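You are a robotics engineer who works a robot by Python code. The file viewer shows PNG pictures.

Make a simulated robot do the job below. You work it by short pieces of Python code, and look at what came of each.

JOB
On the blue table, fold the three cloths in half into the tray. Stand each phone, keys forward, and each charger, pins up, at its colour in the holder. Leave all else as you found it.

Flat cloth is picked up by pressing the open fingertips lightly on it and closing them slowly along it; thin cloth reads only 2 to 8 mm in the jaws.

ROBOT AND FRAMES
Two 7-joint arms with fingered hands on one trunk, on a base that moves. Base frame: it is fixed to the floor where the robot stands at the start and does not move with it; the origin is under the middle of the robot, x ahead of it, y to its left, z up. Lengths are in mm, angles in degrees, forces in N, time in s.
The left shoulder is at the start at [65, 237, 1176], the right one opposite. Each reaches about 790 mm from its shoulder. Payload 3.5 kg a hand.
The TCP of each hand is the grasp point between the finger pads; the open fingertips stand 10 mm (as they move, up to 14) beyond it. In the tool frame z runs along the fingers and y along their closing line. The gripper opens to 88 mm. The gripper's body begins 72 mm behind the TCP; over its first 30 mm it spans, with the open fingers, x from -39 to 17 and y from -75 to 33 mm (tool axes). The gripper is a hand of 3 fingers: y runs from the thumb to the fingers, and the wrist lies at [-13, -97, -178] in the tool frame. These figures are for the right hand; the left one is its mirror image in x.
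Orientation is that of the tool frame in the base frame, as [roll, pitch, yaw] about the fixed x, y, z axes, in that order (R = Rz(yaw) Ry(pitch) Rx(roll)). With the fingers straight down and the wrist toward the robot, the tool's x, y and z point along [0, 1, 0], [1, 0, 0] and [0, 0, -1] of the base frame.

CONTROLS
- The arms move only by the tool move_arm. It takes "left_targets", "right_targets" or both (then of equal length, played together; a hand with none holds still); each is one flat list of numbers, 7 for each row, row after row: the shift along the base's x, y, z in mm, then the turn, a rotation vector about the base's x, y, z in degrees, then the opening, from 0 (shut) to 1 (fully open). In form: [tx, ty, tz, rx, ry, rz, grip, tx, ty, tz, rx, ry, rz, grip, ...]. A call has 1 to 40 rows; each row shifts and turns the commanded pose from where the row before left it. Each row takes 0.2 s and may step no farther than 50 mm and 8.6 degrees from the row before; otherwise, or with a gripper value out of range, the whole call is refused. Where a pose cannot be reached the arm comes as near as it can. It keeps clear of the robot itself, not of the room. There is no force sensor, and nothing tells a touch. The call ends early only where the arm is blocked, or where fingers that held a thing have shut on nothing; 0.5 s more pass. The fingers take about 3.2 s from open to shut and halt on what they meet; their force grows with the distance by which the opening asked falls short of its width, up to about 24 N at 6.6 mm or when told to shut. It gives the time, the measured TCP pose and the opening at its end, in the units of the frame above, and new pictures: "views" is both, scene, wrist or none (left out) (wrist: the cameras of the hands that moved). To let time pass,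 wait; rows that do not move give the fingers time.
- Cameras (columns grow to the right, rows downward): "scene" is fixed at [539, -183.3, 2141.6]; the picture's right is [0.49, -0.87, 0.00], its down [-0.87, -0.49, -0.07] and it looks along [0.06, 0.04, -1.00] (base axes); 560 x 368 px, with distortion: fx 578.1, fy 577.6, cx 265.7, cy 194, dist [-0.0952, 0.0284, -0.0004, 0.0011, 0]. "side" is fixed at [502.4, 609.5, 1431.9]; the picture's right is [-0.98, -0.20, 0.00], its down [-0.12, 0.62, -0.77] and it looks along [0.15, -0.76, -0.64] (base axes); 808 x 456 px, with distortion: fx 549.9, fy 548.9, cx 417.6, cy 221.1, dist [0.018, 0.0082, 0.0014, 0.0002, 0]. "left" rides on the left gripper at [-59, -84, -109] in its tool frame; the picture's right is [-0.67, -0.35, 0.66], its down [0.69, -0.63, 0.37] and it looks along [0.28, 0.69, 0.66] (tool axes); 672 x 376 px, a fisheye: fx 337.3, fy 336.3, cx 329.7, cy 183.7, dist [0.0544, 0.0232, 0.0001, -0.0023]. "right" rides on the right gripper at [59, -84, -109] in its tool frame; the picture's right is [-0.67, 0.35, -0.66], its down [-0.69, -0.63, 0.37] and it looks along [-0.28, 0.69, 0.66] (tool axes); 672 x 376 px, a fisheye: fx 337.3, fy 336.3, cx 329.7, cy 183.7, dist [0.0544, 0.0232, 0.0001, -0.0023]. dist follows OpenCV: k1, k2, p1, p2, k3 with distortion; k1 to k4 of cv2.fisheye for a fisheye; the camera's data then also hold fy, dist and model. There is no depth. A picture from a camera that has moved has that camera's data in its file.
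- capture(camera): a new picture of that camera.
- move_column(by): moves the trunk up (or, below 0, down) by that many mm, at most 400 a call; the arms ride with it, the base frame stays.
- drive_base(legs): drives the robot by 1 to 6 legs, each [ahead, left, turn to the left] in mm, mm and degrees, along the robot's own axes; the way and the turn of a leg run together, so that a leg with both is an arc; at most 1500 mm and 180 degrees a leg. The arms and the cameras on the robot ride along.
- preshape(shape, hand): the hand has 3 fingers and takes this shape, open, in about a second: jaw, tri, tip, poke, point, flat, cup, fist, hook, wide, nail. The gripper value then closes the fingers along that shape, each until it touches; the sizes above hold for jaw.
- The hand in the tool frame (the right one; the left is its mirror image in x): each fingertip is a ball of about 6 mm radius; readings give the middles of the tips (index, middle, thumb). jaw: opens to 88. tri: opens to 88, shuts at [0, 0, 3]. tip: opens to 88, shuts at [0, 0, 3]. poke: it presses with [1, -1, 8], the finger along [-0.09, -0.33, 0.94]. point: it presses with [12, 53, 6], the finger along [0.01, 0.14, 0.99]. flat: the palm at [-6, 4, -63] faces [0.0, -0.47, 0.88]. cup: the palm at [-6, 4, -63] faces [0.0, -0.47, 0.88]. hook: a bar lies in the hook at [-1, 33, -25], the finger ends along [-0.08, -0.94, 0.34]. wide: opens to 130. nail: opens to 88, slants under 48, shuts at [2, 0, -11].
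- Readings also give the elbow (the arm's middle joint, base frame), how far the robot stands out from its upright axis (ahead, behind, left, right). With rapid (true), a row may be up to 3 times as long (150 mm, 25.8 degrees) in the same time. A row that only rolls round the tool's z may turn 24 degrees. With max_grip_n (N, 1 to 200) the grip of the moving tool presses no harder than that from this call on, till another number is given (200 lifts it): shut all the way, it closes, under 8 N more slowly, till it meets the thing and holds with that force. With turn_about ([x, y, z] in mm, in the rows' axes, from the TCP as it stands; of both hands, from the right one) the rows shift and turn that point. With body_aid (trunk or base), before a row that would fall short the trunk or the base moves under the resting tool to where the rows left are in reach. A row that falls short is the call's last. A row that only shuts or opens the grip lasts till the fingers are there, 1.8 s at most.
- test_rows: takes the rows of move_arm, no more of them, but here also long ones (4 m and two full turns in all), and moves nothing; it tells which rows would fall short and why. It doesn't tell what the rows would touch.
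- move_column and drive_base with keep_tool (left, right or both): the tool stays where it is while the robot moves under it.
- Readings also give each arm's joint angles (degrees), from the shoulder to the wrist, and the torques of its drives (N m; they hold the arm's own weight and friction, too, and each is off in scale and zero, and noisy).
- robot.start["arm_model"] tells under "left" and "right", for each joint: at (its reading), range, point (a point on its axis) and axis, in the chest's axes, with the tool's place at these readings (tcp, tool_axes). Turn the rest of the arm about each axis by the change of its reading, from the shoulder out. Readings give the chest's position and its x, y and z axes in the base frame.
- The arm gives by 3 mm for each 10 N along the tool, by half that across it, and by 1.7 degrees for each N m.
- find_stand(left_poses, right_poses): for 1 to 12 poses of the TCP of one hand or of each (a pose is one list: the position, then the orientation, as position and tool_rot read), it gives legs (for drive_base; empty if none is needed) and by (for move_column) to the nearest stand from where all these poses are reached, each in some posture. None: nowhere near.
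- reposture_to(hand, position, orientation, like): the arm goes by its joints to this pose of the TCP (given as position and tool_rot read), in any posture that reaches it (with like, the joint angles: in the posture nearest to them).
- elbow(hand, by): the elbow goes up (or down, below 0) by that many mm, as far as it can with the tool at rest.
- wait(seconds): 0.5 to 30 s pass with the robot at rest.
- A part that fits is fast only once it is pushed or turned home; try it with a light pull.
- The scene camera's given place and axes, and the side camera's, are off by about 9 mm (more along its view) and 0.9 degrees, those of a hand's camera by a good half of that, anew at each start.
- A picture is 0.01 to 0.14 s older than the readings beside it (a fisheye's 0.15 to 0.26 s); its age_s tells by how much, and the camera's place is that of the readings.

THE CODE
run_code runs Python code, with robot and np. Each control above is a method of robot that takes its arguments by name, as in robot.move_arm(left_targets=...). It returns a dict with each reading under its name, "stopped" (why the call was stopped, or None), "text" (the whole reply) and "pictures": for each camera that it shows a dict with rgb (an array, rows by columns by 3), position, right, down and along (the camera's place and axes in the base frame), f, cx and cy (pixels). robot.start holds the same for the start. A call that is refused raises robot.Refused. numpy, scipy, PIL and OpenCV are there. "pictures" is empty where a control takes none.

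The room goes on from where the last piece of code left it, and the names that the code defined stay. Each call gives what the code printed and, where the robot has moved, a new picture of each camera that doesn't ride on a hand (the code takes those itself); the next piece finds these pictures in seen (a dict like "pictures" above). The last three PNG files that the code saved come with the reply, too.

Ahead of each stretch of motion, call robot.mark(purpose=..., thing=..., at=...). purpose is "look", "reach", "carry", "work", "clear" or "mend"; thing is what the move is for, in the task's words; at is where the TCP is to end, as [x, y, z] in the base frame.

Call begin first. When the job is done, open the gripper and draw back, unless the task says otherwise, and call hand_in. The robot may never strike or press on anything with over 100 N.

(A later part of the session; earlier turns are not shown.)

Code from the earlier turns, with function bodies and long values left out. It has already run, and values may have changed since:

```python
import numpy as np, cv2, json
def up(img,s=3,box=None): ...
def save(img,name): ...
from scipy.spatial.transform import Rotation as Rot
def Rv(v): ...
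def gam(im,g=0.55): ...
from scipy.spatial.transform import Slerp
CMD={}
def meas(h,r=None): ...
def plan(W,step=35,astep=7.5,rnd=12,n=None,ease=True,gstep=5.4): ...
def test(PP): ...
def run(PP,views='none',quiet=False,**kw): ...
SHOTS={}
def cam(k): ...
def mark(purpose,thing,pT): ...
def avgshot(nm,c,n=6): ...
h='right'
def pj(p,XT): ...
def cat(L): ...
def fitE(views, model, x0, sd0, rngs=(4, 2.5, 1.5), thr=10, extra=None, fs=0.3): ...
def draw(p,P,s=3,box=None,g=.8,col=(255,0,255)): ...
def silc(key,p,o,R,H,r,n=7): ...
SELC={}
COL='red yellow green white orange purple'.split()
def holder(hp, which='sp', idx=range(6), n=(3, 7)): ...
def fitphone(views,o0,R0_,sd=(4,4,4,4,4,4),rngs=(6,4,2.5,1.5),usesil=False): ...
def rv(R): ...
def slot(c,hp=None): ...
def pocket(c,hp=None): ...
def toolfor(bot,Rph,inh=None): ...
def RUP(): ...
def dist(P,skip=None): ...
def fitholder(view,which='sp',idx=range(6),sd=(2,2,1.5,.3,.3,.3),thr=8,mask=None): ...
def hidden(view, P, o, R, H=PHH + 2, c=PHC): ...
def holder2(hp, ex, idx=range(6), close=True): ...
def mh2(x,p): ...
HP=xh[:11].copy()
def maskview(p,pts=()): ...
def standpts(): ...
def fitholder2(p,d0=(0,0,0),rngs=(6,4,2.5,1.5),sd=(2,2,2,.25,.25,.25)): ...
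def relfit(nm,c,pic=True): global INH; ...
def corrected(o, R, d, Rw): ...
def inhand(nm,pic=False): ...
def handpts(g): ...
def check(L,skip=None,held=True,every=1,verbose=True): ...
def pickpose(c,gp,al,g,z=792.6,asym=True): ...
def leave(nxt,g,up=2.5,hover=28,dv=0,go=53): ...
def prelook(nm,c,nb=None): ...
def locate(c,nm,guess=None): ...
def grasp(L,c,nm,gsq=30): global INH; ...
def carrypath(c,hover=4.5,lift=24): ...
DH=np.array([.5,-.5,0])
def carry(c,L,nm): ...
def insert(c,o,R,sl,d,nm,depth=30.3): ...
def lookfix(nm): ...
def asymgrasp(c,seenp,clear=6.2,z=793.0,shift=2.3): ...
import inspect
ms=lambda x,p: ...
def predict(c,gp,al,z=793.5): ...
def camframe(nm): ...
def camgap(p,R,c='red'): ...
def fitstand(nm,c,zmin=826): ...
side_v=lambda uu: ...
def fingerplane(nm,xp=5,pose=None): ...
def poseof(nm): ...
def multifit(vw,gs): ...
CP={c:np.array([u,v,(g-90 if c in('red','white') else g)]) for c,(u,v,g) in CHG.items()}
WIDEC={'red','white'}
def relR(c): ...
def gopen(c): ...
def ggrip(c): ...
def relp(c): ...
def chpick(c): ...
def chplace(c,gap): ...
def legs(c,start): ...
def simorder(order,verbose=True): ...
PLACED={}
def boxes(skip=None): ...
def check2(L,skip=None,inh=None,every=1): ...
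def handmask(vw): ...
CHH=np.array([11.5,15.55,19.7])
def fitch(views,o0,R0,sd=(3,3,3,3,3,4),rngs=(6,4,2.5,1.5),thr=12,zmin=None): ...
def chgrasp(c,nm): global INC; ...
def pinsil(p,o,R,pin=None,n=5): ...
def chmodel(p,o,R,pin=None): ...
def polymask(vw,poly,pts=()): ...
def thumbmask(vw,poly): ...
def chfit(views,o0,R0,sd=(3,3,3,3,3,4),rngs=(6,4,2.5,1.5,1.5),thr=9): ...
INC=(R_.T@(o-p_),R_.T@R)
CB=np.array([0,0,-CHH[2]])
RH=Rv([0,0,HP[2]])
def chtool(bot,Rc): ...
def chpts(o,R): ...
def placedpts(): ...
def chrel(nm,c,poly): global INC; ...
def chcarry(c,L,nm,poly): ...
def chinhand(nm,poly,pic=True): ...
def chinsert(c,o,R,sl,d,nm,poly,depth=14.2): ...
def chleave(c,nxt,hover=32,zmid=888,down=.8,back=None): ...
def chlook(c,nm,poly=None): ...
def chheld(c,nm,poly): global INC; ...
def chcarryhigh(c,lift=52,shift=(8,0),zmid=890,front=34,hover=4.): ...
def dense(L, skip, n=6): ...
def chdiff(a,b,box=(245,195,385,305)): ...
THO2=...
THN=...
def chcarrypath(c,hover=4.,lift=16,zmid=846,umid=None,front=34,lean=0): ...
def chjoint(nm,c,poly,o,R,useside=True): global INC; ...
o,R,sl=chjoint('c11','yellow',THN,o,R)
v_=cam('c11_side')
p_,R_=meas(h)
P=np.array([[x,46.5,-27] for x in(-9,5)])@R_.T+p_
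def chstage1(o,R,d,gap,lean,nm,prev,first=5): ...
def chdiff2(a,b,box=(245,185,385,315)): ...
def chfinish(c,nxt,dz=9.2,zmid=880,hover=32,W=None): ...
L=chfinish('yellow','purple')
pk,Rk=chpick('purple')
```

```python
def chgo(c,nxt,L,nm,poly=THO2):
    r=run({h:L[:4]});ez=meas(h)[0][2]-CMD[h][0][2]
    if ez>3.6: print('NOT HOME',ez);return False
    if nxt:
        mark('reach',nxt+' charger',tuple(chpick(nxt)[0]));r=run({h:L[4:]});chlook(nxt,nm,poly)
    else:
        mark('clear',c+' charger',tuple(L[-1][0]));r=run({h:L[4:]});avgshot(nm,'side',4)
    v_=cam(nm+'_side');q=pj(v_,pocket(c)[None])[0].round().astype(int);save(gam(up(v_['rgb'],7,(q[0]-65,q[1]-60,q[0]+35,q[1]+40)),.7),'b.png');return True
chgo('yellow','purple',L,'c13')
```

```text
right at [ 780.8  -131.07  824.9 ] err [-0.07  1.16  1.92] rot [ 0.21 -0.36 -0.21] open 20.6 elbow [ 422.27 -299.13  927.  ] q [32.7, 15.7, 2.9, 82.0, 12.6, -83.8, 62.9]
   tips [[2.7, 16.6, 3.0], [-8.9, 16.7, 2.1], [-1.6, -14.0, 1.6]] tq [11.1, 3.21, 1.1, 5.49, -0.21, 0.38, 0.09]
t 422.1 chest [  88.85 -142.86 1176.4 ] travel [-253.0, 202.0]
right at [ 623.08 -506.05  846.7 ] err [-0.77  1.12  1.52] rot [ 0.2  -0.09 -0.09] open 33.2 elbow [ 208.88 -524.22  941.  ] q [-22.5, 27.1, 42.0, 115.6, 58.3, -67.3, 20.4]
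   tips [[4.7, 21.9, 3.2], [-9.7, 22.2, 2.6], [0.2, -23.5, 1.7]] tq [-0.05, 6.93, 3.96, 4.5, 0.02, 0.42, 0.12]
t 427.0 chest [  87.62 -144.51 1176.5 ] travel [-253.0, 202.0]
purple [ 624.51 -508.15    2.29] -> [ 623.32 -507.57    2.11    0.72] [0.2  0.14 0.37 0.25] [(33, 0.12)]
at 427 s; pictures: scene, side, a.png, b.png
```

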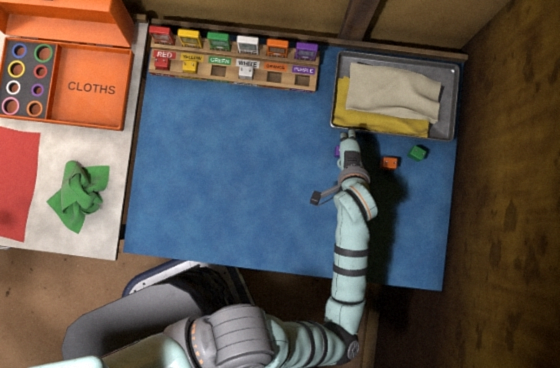

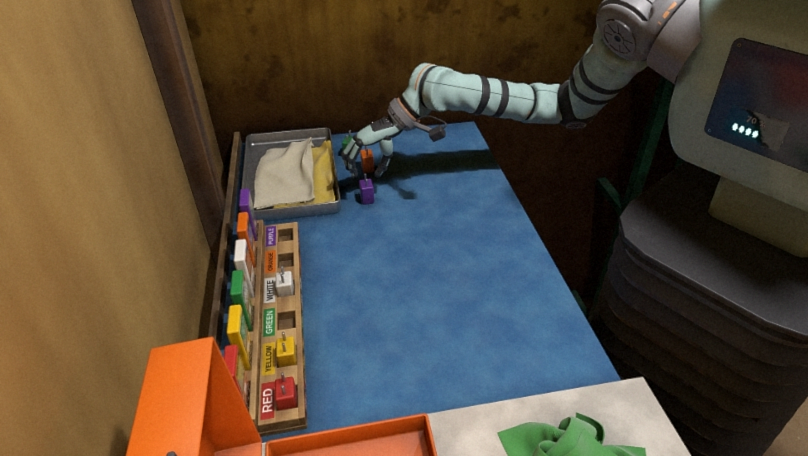

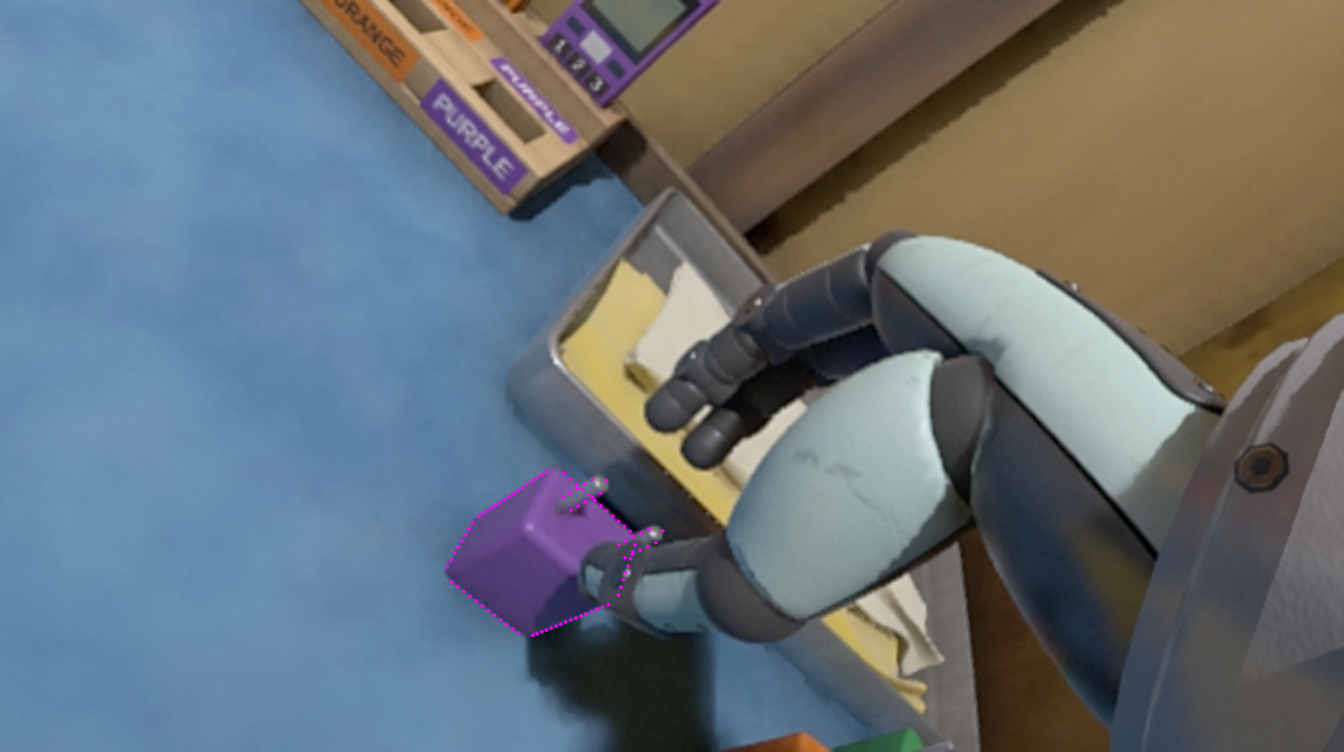

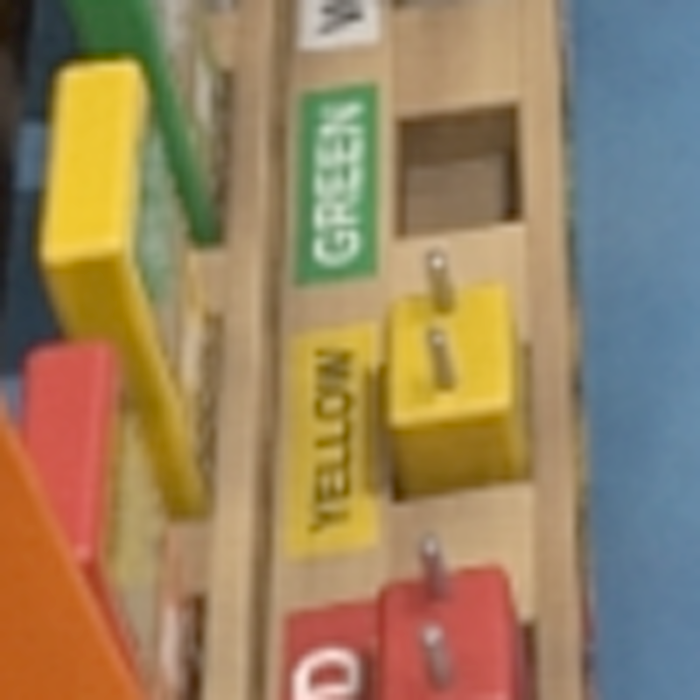

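```python
CP['purple']=np.array([623.9,-507.9,2.2])
r=chgrasp('purple','c14');o,R=chheld('purple','c14',THN)
v_=cam('c14_side');SELC.clear();x,s,res=fitE([v_],lambda x,p:silc('x',p,o+x[:3],Rv(x[3:])@R,CHH,2,n=3),np.zeros(6),(2,.5,1,.3,2,.3),rngs=(2,1.5),thr=12);print('side',x,res)
OFFC=np.array([0,-.3,-1.])
lean=rv(Rv([0,0,-CP['purple'][2]])@R)[1]+1.5;print(lean)
L=chcarrypath('purple',front=50,zmid=858,lift=34,umid=660,lean=lean,hover=4.5);check2(L,'ch_purple',INC);print(dense(L,'ch_purple'))
```

```text
right at [ 623.28 -507.11  814.  ] err [-0.65  0.82  2.18] rot [ 0.21 -0.19 -0.  ] open 21.6 elbow [ 205.9  -513.21  933.  ] q [-21.8, 24.7, 39.9, 111.3, 55.5, -61.5, 15.3]
   tips [[4.1, 15.7, 2.8], [-9.8, 17.0, 1.4], [0.2, -13.2, 0.3]] tq [-0.63, 7.26, 3.49, 4.35, 0.02, 0.44, 0.03]
t 429.8 chest [  87.66 -144.42 1176.5 ] travel [-253.0, 202.0]
purple [ 625.15 -507.89  801.36] [-0.73 -3.09  0.31] [0.3  0.14 0.26 0.22 0.38 0.41] [(21, 0.09)]
in hand [-0.9  -0.87 12.74]
side [-0.83  0.12 -0.79 -0.    2.93 -8.45] [(44, 0.18)]
-1.5909119272242598
[ 624. -508.  816.] 14 e 0 m 33 el [ 208. -515.  933.] obj (3, 'table') hand (25, 'table') cam (115, 'table') arm (120, 'table')
[ 624. -508.  826.] 14 e 0 m 32 el [ 209. -519.  936.] obj (13, 'table') hand (34, 'table') cam (125, 'table') arm (125, 'table')
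[ 624. -507.  837.] 14 e 0 m 30 el [ 210. -523.  939.] obj (24, 'table') hand (40, 'tray') cam (136, 'table') arm (130, 'table')
[ 631. -497.  849.] 14 e 0 m 29 el [ 220. -523.  938.] obj (31, 'tray') hand (41, 'tray') cam (149, 'table') arm (131, 'table')
[ 647. -473.  862.] 14 e 0 m 27 el [ 243. -516.  932.] obj (21, 'tray') hand (43, 'tray') cam (162, 'table') arm (123, 'table')
[ 669. -447.  868.] 14 e 0 m 28 el [ 272. -503.  925.] obj (23, 'tray') hand (47, 'tray') cam (169, 'table') arm (108, 'table')
[ 696. -425.  864.] 14 e 0 m 32 el [ 302. -485.  919.] obj (35, 'tray') hand (53, 'tray') cam (166, 'table') arm (94, 'table')
[ 722. -407.  859.] 14 e 0 m 37 el [ 328. -468.  917.] obj (31, 'front') hand (51, 'front') cam (161, 'table') arm (89, 'table')
[ 743. -399.  855.] 14 e 0 m 42 el [ 346. -460.  919.] obj (16, 'front') hand (41, 'front') cam (157, 'table') arm (91, 'table')
[ 759. -397.  851.] 14 e 0 m 46 el [ 360. -456.  923.] obj (12, 'front') hand (25, 'st_purple') cam (154, 'table') arm (95, 'table')
[ 772. -396.  848.] 14 e 0 m 50 el [ 370. -453.  927.] obj (8, 'front') hand (12, 'st_purple') cam (146, 'pin_white') arm (99, 'table')
[ 777. -396.  844.] 14 e 0 m 51 el [ 374. -452.  928.] obj (4, 'front') hand (7, 'st_purple') cam (140, 'pin_white') arm (100, 'table')
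[ 779. -396.  843.] 14 e 0 m 52 el [ 375. -451.  928.] obj (3, 'front') hand (6, 'st_purple') cam (138, 'pin_white') arm (100, 'table')
[ 779. -396.  843.] 14 e 0 m 52 el [ 375. -451.  928.] obj (3, 'front') hand (6, 'st_purple') cam (138, 'pin_white') arm (100, 'table')
(19, 'tray')
at 430 s; pictures: scene, side, a.png
```

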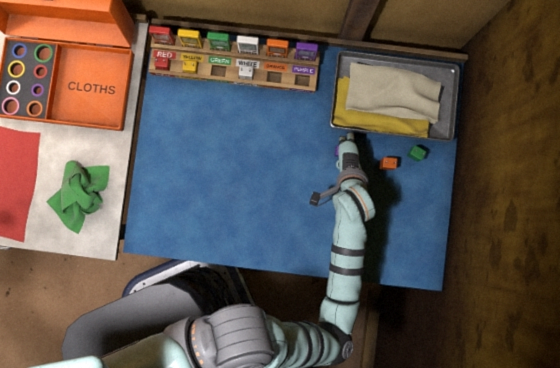

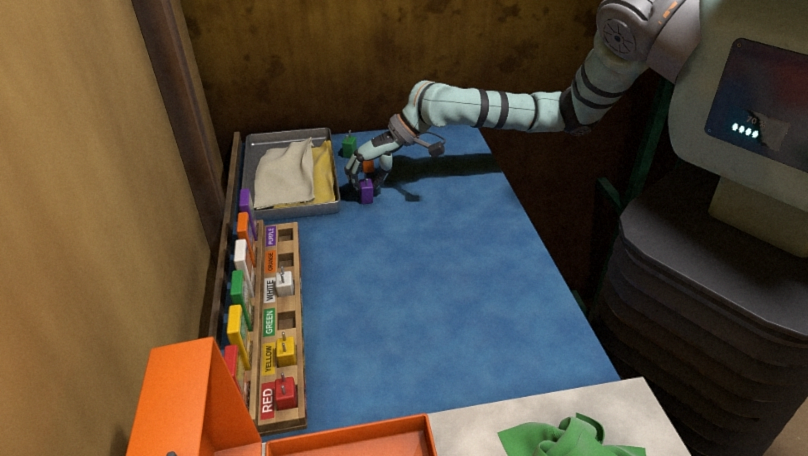

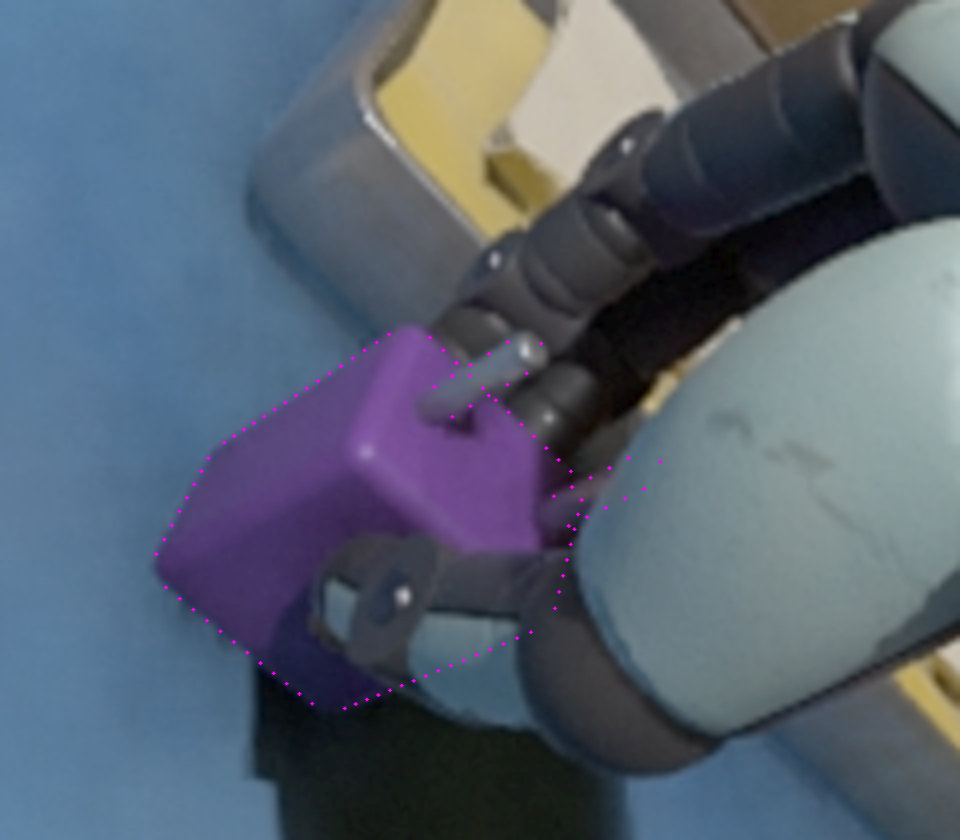

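```python
o,R,sl=chcarry('purple',L,'c15',THN);oh,Rh_,slh=o,R,sl.copy();I0=INC
o,R,sl=chjoint('c15','purple',THN,o,R)
```

```text
right at [ 779.19 -395.1   843.9 ] err [0.31 1.04 1.34] rot [-0.14 -0.3   0.19] open 21.4 elbow [ 373.44 -452.14  928.  ] q [10.0, 32.5, 26.9, 93.4, 40.1, -74.1, 33.6]
   tips [[4.8, 16.7, 2.9], [-9.1, 17.6, 1.7], [0.2, -13.2, 0.3]] tq [5.82, 8.0, 2.86, 5.29, -0.05, 0.52, 0.1]
t 433.0 chest [  88.74 -143.89 1176.2 ] travel [-253.0, 202.0]
moved in hand [ 0.2  -0.47 -0.17] [-0.26 -0.55 -0.14] [(31, 0.16)]
foot [ 781.1  -395.76  811.61] turn [-0.39 -2.45  0.06] | holder shift [-0.38  0.4   0.09 -0.11 -0.16 -0.08] [(75, 0.13)] pocket seen [ 780.83 -396.53  807.19] 
  -> pocket-foot [-0.27 -0.77 -4.42]
   side pocket-foot [-0.78 -7.25 -4.26] [0.15 0.74 0.53] [(34, 0.15)]
   scene pocket-foot [-0.74  0.84 -4.43] [0.35 0.24 0.5 ] [(26, 0.2)]
joint: pocket-foot [-1.13 -0.31 -3.54] turn [-0.28 -2.21 -0.16] swell [ 0.15 -0.19] sd [0.14 0.1  0.15 0.21 0.32 0.4 ] [(26, 0.14), (45, 0.22)]
in hand [-1.16 -0.65 13.6 ]
at 433 s; pictures: scene, side, a.png, b.png
```

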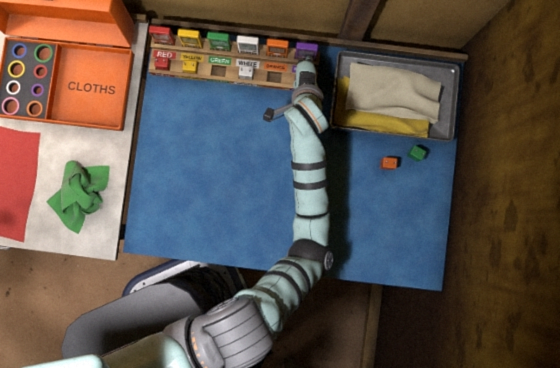

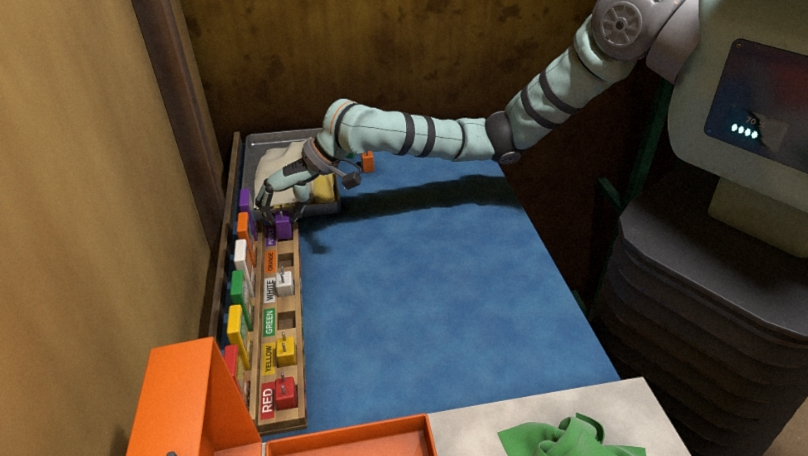

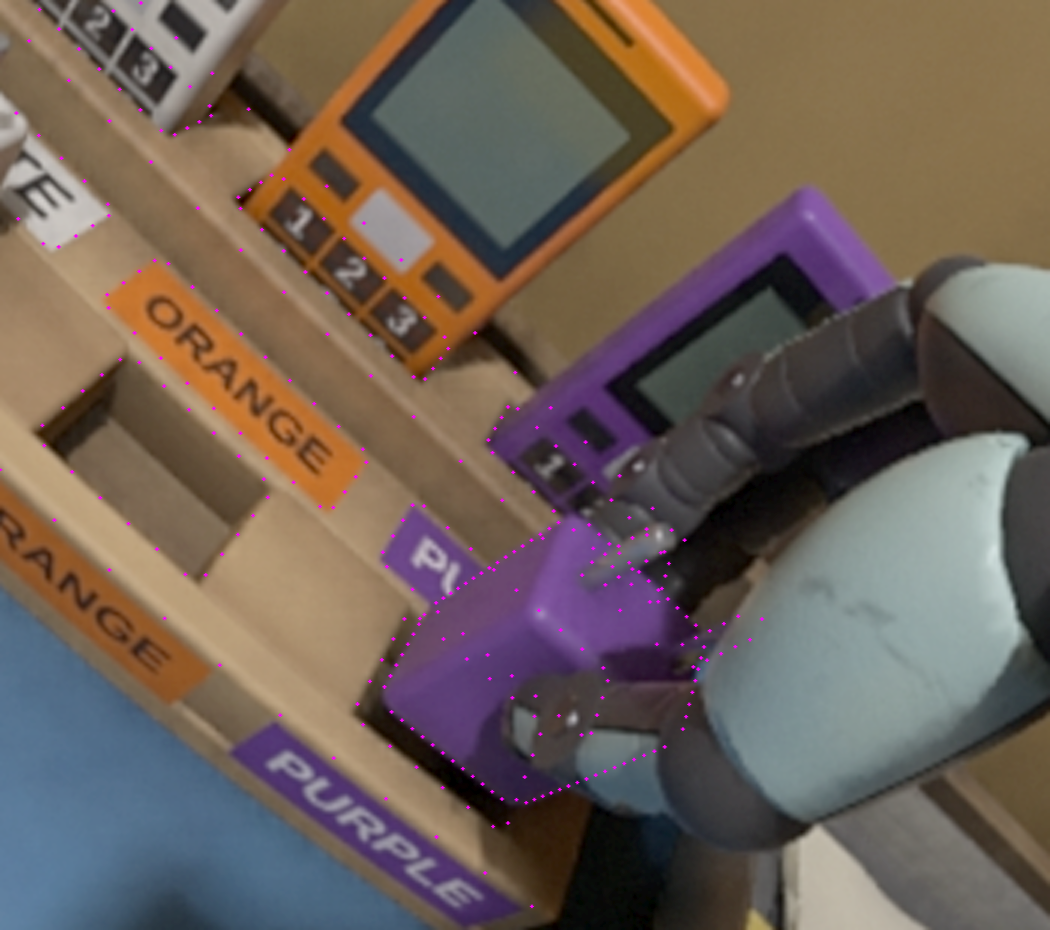

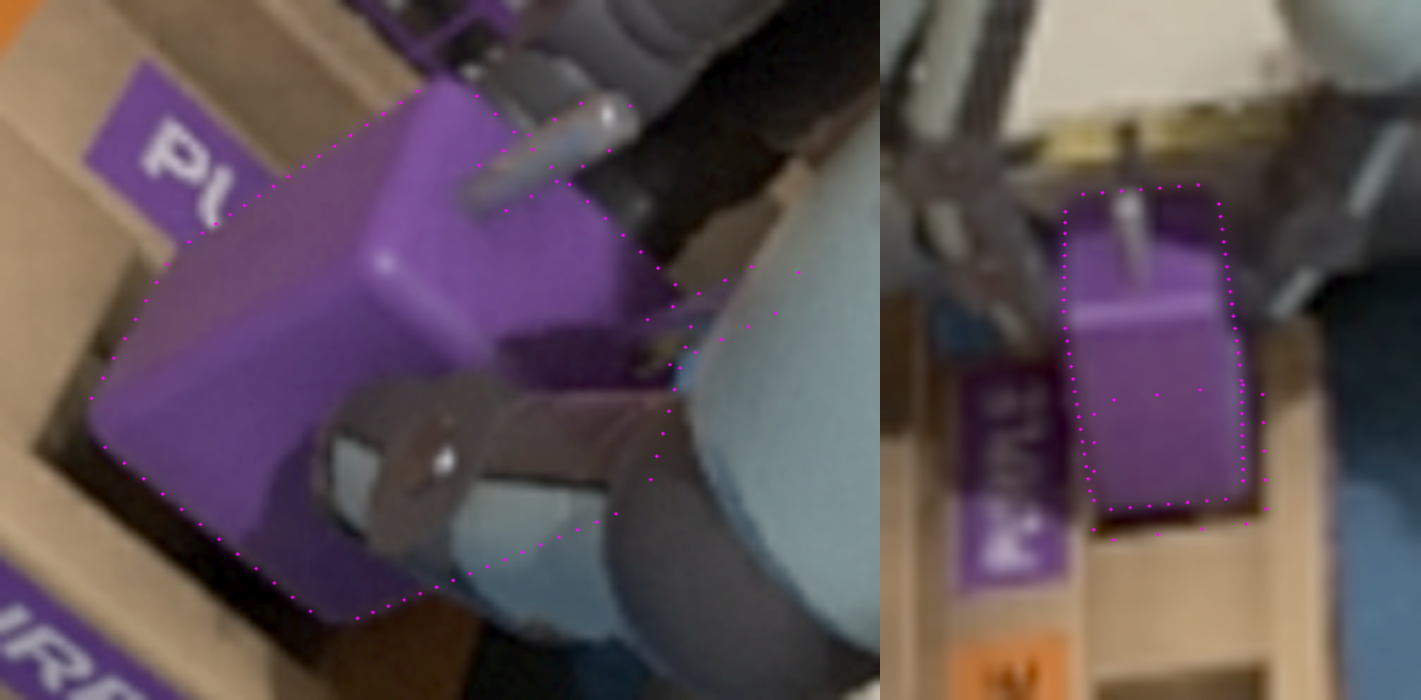

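```python
chstage1(o,R,(-.7,-.4),3.9,-2.0,'c16','c15')
PLACED['purple']=1
dz=meas(h)[0][2]-(814.0+11.8);print(dz)
L=chfinish('purple','orange',dz=min(dz,9.6),zmid=884);check2(L[7:],'ch_purple');print(len(L));pk,Rk=chpick('orange');test({h:L+[(pk+[0,0,15],Rk,33),(pk,Rk,33)]})
```

```text
right at [ 778.67 -396.07  835.5 ] err [0.29 0.7  1.82] rot [-0.02  0.02 -0.14] open 21.4 elbow [ 372.52 -451.75  927.  ] q [9.9, 32.4, 26.7, 92.1, 40.3, -73.0, 33.1]
   tips [[4.8, 16.7, 2.9], [-9.1, 17.6, 1.7], [0.2, -13.2, 0.3]] tq [6.08, 8.27, 3.1, 4.97, -0.04, 0.5, 0.06]
t 434.1 chest [  88.71 -143.99 1176.2 ] travel [-253.0, 202.0]
9.700000000000045
[ 777. -397.  824.] 31 e 0 m 54 el [ 371. -451.  926.] obj  hand (4, 'front') cam (128, 'table') arm (98, 'table')
[ 777. -397.  828.] 31 e 0 m 53 el [ 371. -452.  926.] obj  hand (7, 'st_purple') cam (132, 'table') arm (98, 'table')
[ 776. -397.  839.] 31 e 0 m 52 el [ 373. -453.  927.] obj  hand (8, 'st_purple') cam (139, 'pin_white') arm (99, 'table')
[ 772. -399.  855.] 31 e 0 m 49 el [ 373. -457.  929.] obj  hand (12, 'st_purple') cam (152, 'pin_white') arm (101, 'table')
[ 757. -416.  867.] 31 e 0 m 45 el [ 360. -470.  931.] obj  hand (28, 'st_purple') cam (170, 'table') arm (103, 'table')
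[ 733. -444.  873.] 31 e 0 m 41 el [ 336. -491.  933.] obj  hand (49, 'tray') cam (170, 'tray') arm (105, 'table')
[ 708. -474.  878.] 32 e 0 m 38 el [ 309. -512.  939.] obj  hand (50, 'tray') cam (171, 'tray') arm (112, 'table')
[ 683. -504.  882.] 32 e 0 m 36 el [ 281. -529.  947.] obj  hand (55, 'tray') cam (179, 'tray') arm (126, 'table')
[ 661. -535.  880.] 32 e 0 m 36 el [ 255. -543.  955.] obj  hand (61, 'tray') cam (181, 'table') arm (142, 'table')
[ 640. -568.  876.] 33 e 0 m 37 el [ 231. -552.  964.] obj  hand (39, 'pin_orange') cam (168, 'pin_orange') arm (154, 'table')
[ 621. -597.  871.] 33 e 0 m 40 el [ 213. -558.  971.] obj  hand (21, 'pin_orange') cam (159, 'pin_orange') arm (126, 'wall')
[ 612. -611.  861.] 33 e 0 m 39 el [ 206. -557.  971.] obj  hand (18, 'pin_orange') cam (152, 'pin_orange') arm (112, 'wall')
[ 610. -616.  850.] 33 e 0 m 40 el [ 205. -553.  967.] obj  hand (13, 'pin_orange') cam (145, 'pin_orange') arm (107, 'wall')
[ 610. -617.  845.] 33 e 0 m 40 el [ 205. -551.  965.] obj  hand (12, 'pin_orange') cam (141, 'pin_orange') arm (106, 'wall')
[ 610. -617.  845.] 33 e 0 m 40 el [ 205. -551.  965.] obj  hand (12, 'pin_orange') cam (141, 'pin_orange') arm (106, 'wall')
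[ 610. -617.  845.] 33 e 0 m 40 el [ 205. -551.  965.] obj  hand (12, 'pin_orange') cam (141, 'pin_orange') arm (106, 'wall')
23
TEST 25 rows: ['every row is in reach']
at 434 s; pictures: scene, side, a.png
```

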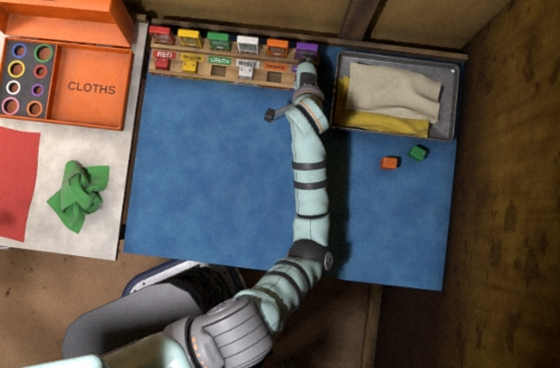

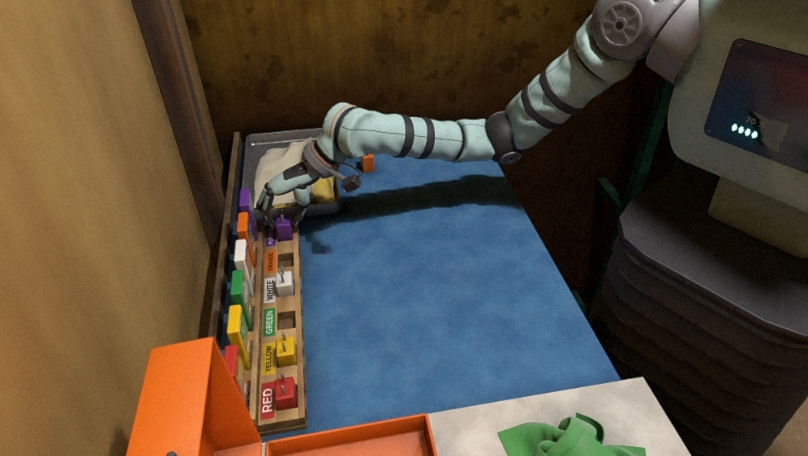

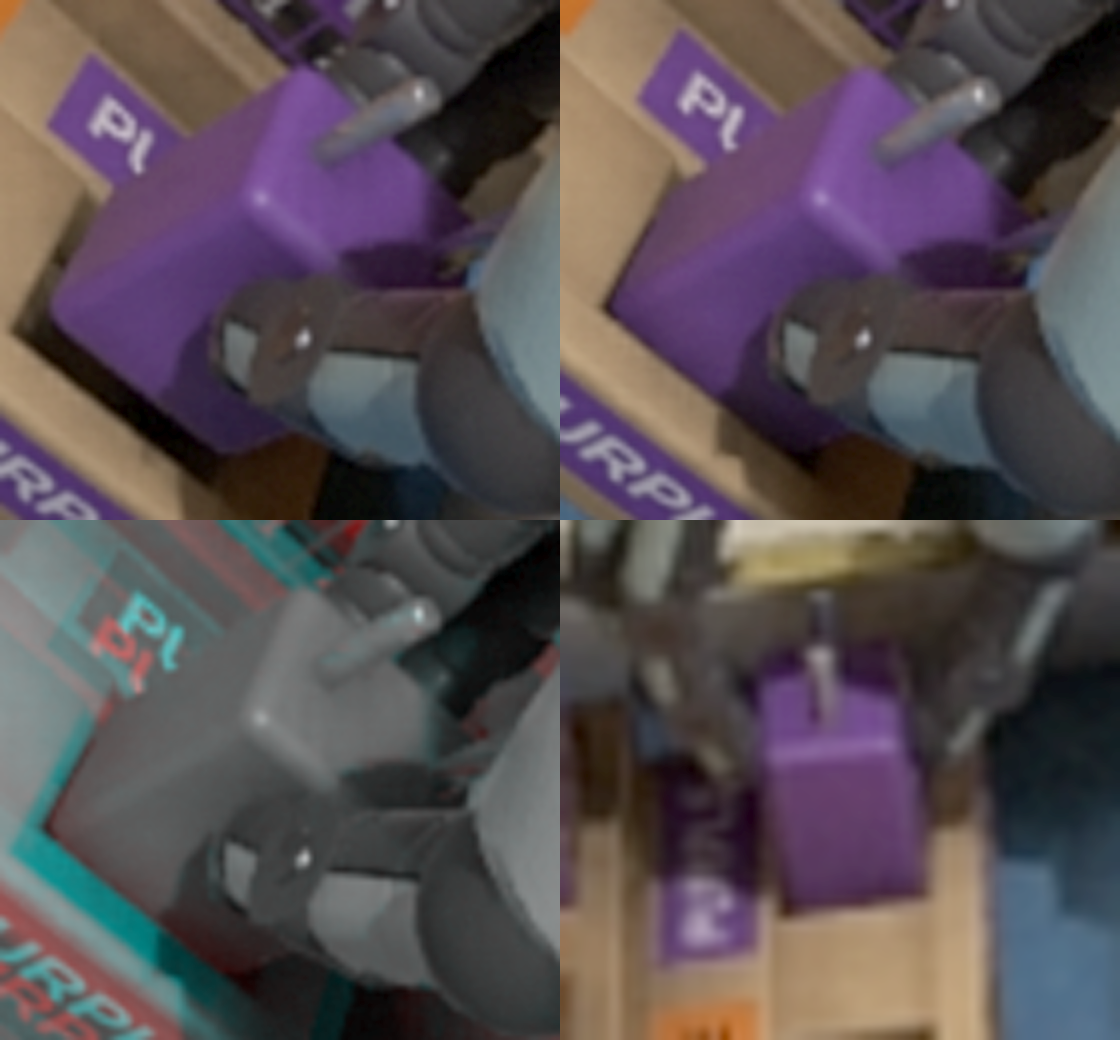

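```python
exec(inspect.getsource(chfinish).replace('[-2,0,16]','[-1.5,0,18]').replace('[-5,0,40]','[-5,0,45]'))
L=chfinish('purple','orange',dz=9.6,zmid=884);chgo('purple','orange',L,'c17')
```

```text
right at [ 778.38 -395.74  825.4 ] err [-0.    1.03  1.32] rot [-0.02  0.02 -0.14] open 21.2 elbow [ 370.68 -450.98  925.  ] q [9.6, 31.9, 26.3, 91.0, 39.2, -70.9, 32.3]
   tips [[4.8, 16.7, 2.9], [-9.1, 17.6, 1.7], [0.2, -13.2, 0.3]] tq [6.46, 9.06, 2.69, 5.05, 0.04, 0.55, 0.07]
t 435.1 chest [  88.71 -143.99 1176.2 ] travel [-253.0, 202.0]
right at [ 609.45 -616.11  846.6 ] err [-0.2   0.9   1.42] rot [ 0.01 -0.2   0.  ] open 32.6 elbow [ 206.16 -543.67  959.  ] q [-24.9, 30.0, 54.4, 100.3, 75.9, -64.8, -0.9]
   tips [[5.8, 21.8, 2.8], [-9.2, 22.9, 4.4], [-0.4, -23.0, 2.3]] tq [-1.4, 8.98, 4.39, 3.98, 0.15, 0.46, 0.12]
t 439.4 chest [  87.56 -144.91 1176.7 ] travel [-253.0, 202.0]
orange [ 610.3 -618.     1.5] -> [ 609.2  -617.78    1.55    0.86] [0.19 0.08 0.31 0.24] [(57, 0.08)]
at 439 s; pictures: scene, side, a.png, b.png
```

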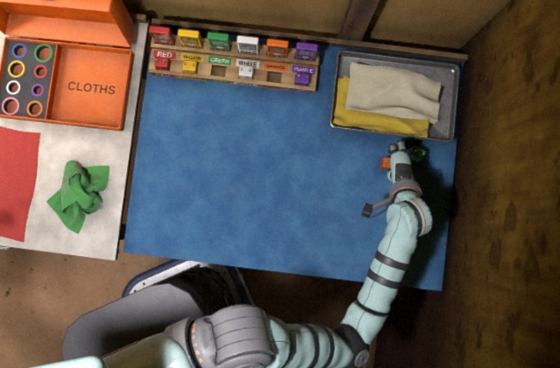

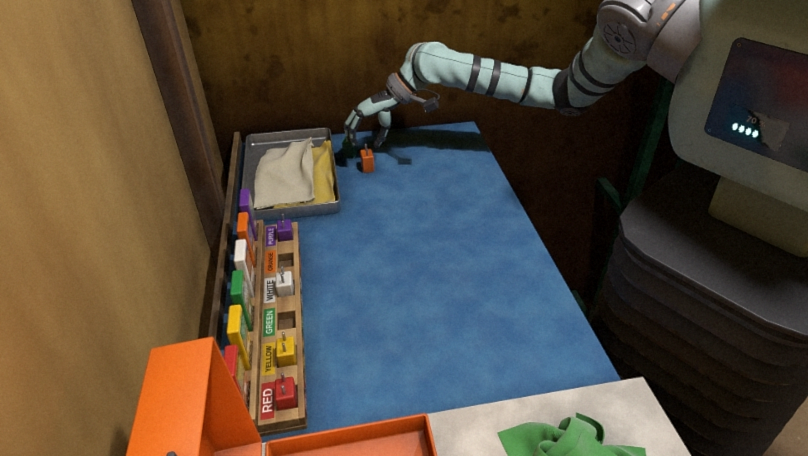

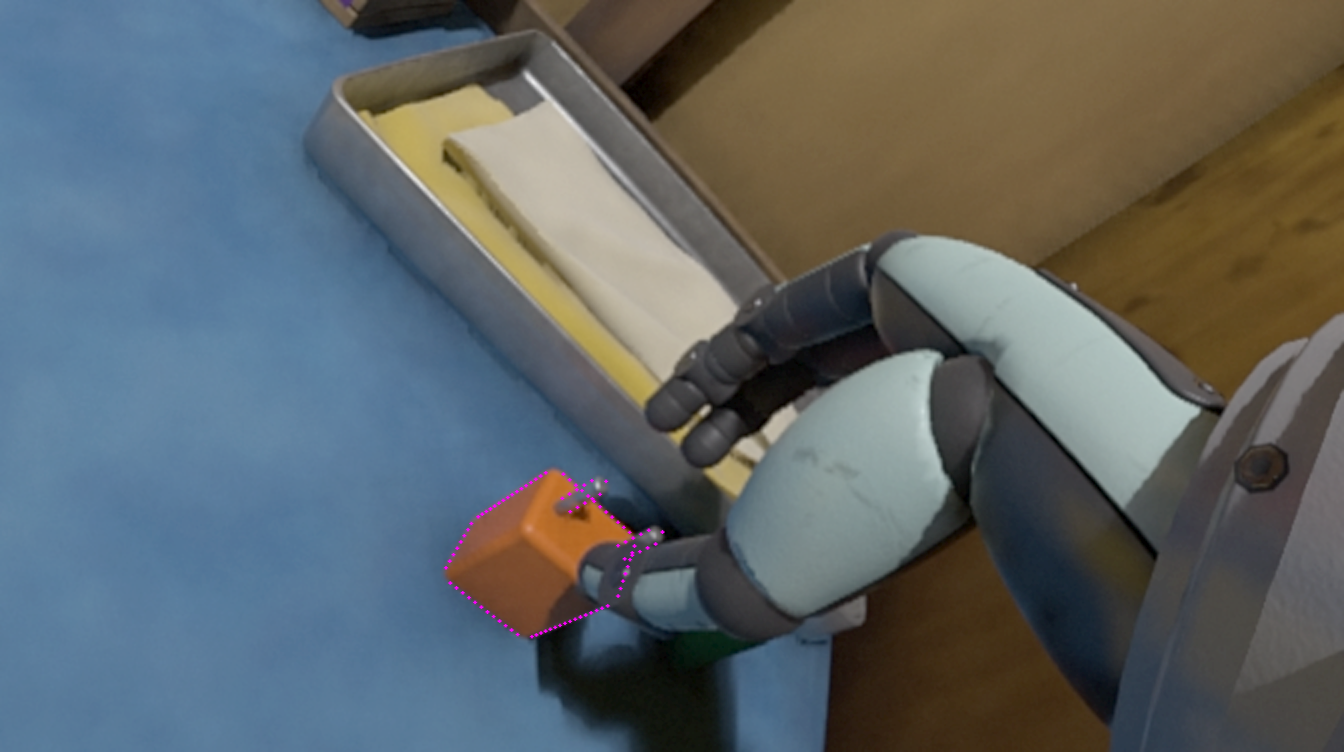

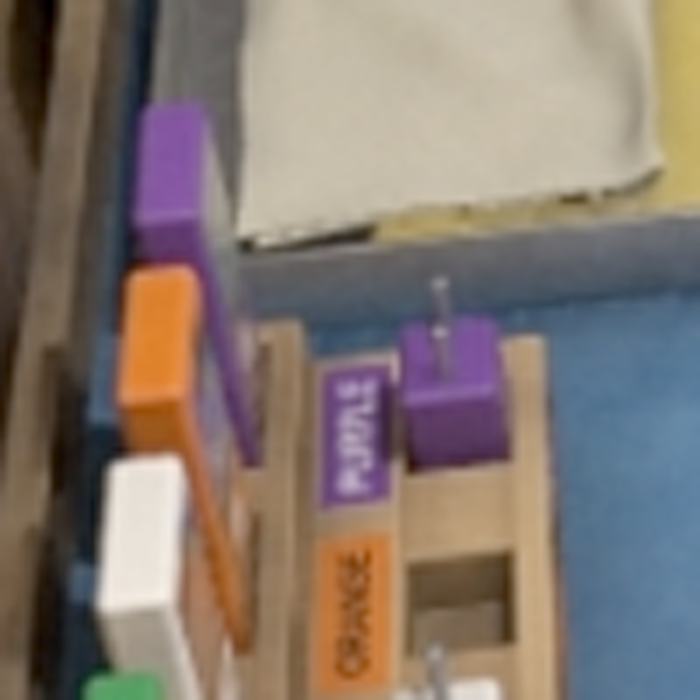

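```python
CP['orange']=np.array([609.6,-617.9,1.5])
r=chgrasp('orange','c18');ZG=meas(h)[0][2];o,R=chheld('orange','c18',THN)
lean=rv(Rv([0,0,-CP['orange'][2]])@R)[1]+1.5;print(lean)
L=chcarrypath('orange',front=52,zmid=852,lift=20,umid=648,lean=lean,hover=4.5);check2(L,'ch_orange',INC);print(dense(L,'ch_orange'))
```

```text
right at [ 609.22 -616.67  813.9 ] err [0.08 1.06 1.99] rot [ 0.01 -0.3  -0.1 ] open 19.6 elbow [ 207.64 -532.37  948.  ] q [-23.2, 27.8, 52.7, 96.2, 74.5, -60.7, -6.7]
   tips [[5.7, 15.9, 2.9], [-9.0, 16.0, 3.8], [-0.3, -14.7, 2.2]] tq [-1.35, 8.43, 3.66, 3.76, 0.12, 0.39, 0.03]
t 442.4 chest [  87.54 -144.69 1176.7 ] travel [-253.0, 202.0]
orange [ 610.66 -617.76  800.98] [ 0.09 -3.05 -0.59] [0.26 0.11 0.21 0.24 0.47 0.31] [(51, 0.08)]
in hand [-1.13 -1.37 12.93]
-1.5492966749789607
[ 609. -618.  816.] 14 e 0 m 43 el [ 209. -535.  949.] obj (3, 'table') hand (25, 'table') cam (115, 'table') arm (105, 'wall')
[ 610. -616.  826.] 14 e 0 m 42 el [ 208. -539.  952.] obj (13, 'table') hand (30, 'ch_green') cam (125, 'table') arm (107, 'wall')
[ 614. -598.  836.] 14 e 0 m 43 el [ 209. -538.  951.] obj (23, 'table') hand (44, 'table') cam (135, 'table') arm (125, 'wall')
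[ 623. -566.  844.] 14 e 0 m 37 el [ 215. -530.  944.] obj (31, 'table') hand (45, 'tray') cam (144, 'table') arm (135, 'table')
[ 632. -532.  852.] 14 e 0 m 33 el [ 225. -521.  936.] obj (30, 'tray') hand (42, 'tray') cam (152, 'table') arm (130, 'table')
[ 642. -497.  860.] 14 e 0 m 29 el [ 238. -509.  927.] obj (24, 'tray') hand (43, 'tray') cam (160, 'table') arm (120, 'table')
[ 655. -464.  864.] 14 e 0 m 27 el [ 257. -493.  917.] obj (19, 'tray') hand (44, 'tray') cam (165, 'table') arm (108, 'table')
[ 672. -432.  864.] 14 e 0 m 28 el [ 278. -473.  908.] obj (28, 'tray') hand (49, 'tray') cam (164, 'table') arm (90, 'table')
[ 690. -400.  862.] 14 e 0 m 29 el [ 300. -451.  901.] obj (49, 'table') hand (68, 'pin_purple') cam (163, 'table') arm (77, 'table')
[ 708. -369.  860.] 14 e 0 m 32 el [ 321. -429.  898.] obj (44, 'front') hand (52, 'pin_purple') cam (161, 'table') arm (70, 'table')
[ 725. -343.  858.] 14 e 0 m 35 el [ 340. -409.  897.] obj (28, 'front') hand (42, 'ch_purple') cam (159, 'table') arm (69, 'table')
[ 743. -333.  855.] 14 e 0 m 39 el [ 355. -402.  901.] obj (16, 'front') hand (38, 'ch_purple') cam (156, 'table') arm (73, 'table')
[ 759. -331.  852.] 14 e 0 m 44 el [ 368. -401.  906.] obj (12, 'front') hand (25, 'st_orange') cam (146, 'pin_white') arm (78, 'table')
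[ 773. -330.  848.] 14 e 0 m 47 el [ 378. -400.  911.] obj (8, 'front') hand (12, 'st_orange') cam (134, 'pin_white') arm (83, 'table')
[ 778. -330.  844.] 14 e 0 m 47 el [ 382. -400.  913.] obj (4, 'front') hand (6, 'st_orange') cam (127, 'pin_white') arm (85, 'table')
[ 780. -330.  843.] 14 e 0 m 48 el [ 383. -400.  913.] obj (3, 'front') hand (5, 'st_orange') cam (125, 'pin_white') arm (85, 'table')
[ 780. -330.  843.] 14 e 0 m 48 el [ 383. -400.  913.] obj (3, 'front') hand (5, 'st_orange') cam (125, 'pin_white') arm (85, 'table')
(17, 'tray')
at 442 s; pictures: scene, side, a.png
```

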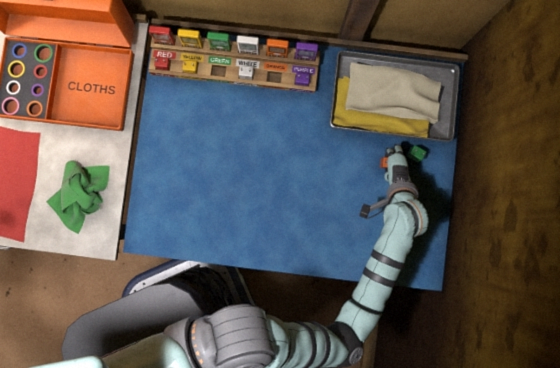

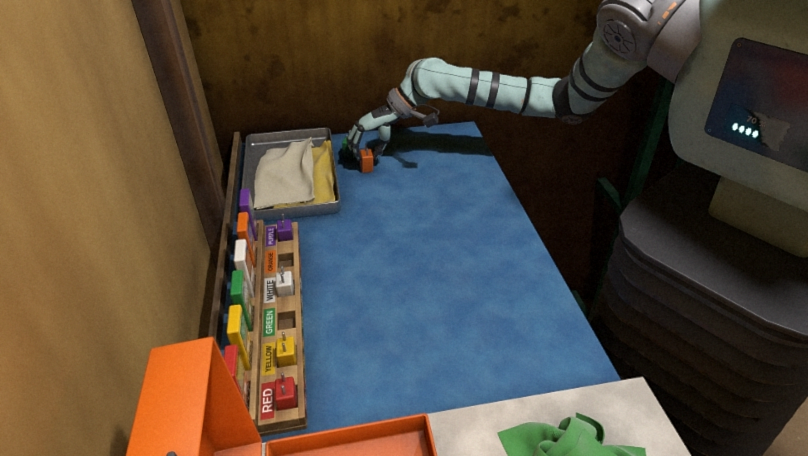

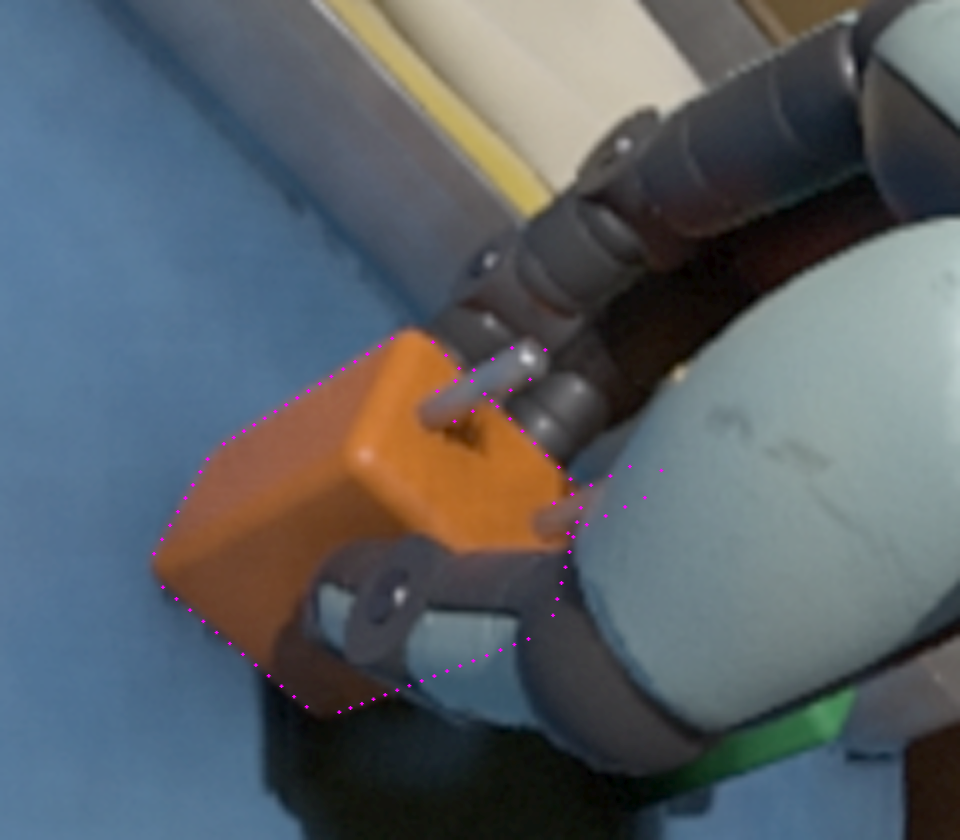

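```python
o,R,sl=chcarry('orange',L,'c19',THN)
o,R,sl=chjoint('c19','orange',THN,o,R)
```

```text
right at [ 779.62 -328.51  844.3 ] err [0.11 1.24 1.48] rot [ 0.19 -0.1   0.29] open 19.6 elbow [ 381.82 -403.61  913.  ] q [15.9, 25.2, 23.7, 95.7, 31.7, -79.0, 36.6]
   tips [[5.0, 16.5, 2.5], [-10.1, 15.7, 3.3], [-0.3, -14.7, 2.2]] tq [7.66, 7.43, 2.01, 5.41, -0.1, 0.59, 0.08]
t 446.0 chest [  88.73 -143.67 1176.3 ] travel [-253.0, 202.0]
moved in hand [ 0.86 -1.39 -1.86] [-0.14 -1.92 -0.16] [(43, 0.13)]
foot [ 780.23 -328.75  813.25] turn [ 0.04 -3.57  0.14] | holder shift [ 0.46 -0.45 -1.34  0.02 -0.37 -0.05] [(71, 0.11)] pocket seen [ 782.38 -331.09  806.01] 
  -> pocket-foot [ 2.15 -2.34 -7.23]
   side pocket-foot [-0.78 -3.94 -7.1 ] [0.13 0.7  0.51] [(38, 0.19)]
   scene pocket-foot [-0.89  0.81 -7.24] [0.32 0.22 0.5 ] [(32, 0.18)]
joint: pocket-foot [-0.24 -1.18 -4.2 ] turn [ 0.93 -1.03  0.39] swell [ 0.21 -0.3 ] sd [0.11 0.08 0.14 0.26 0.4  0.35] [(38, 0.2), (52, 0.16)]
in hand [-1.78 -0.29 14.6 ]
at 446 s; pictures: scene, side, a.png, b.png
```

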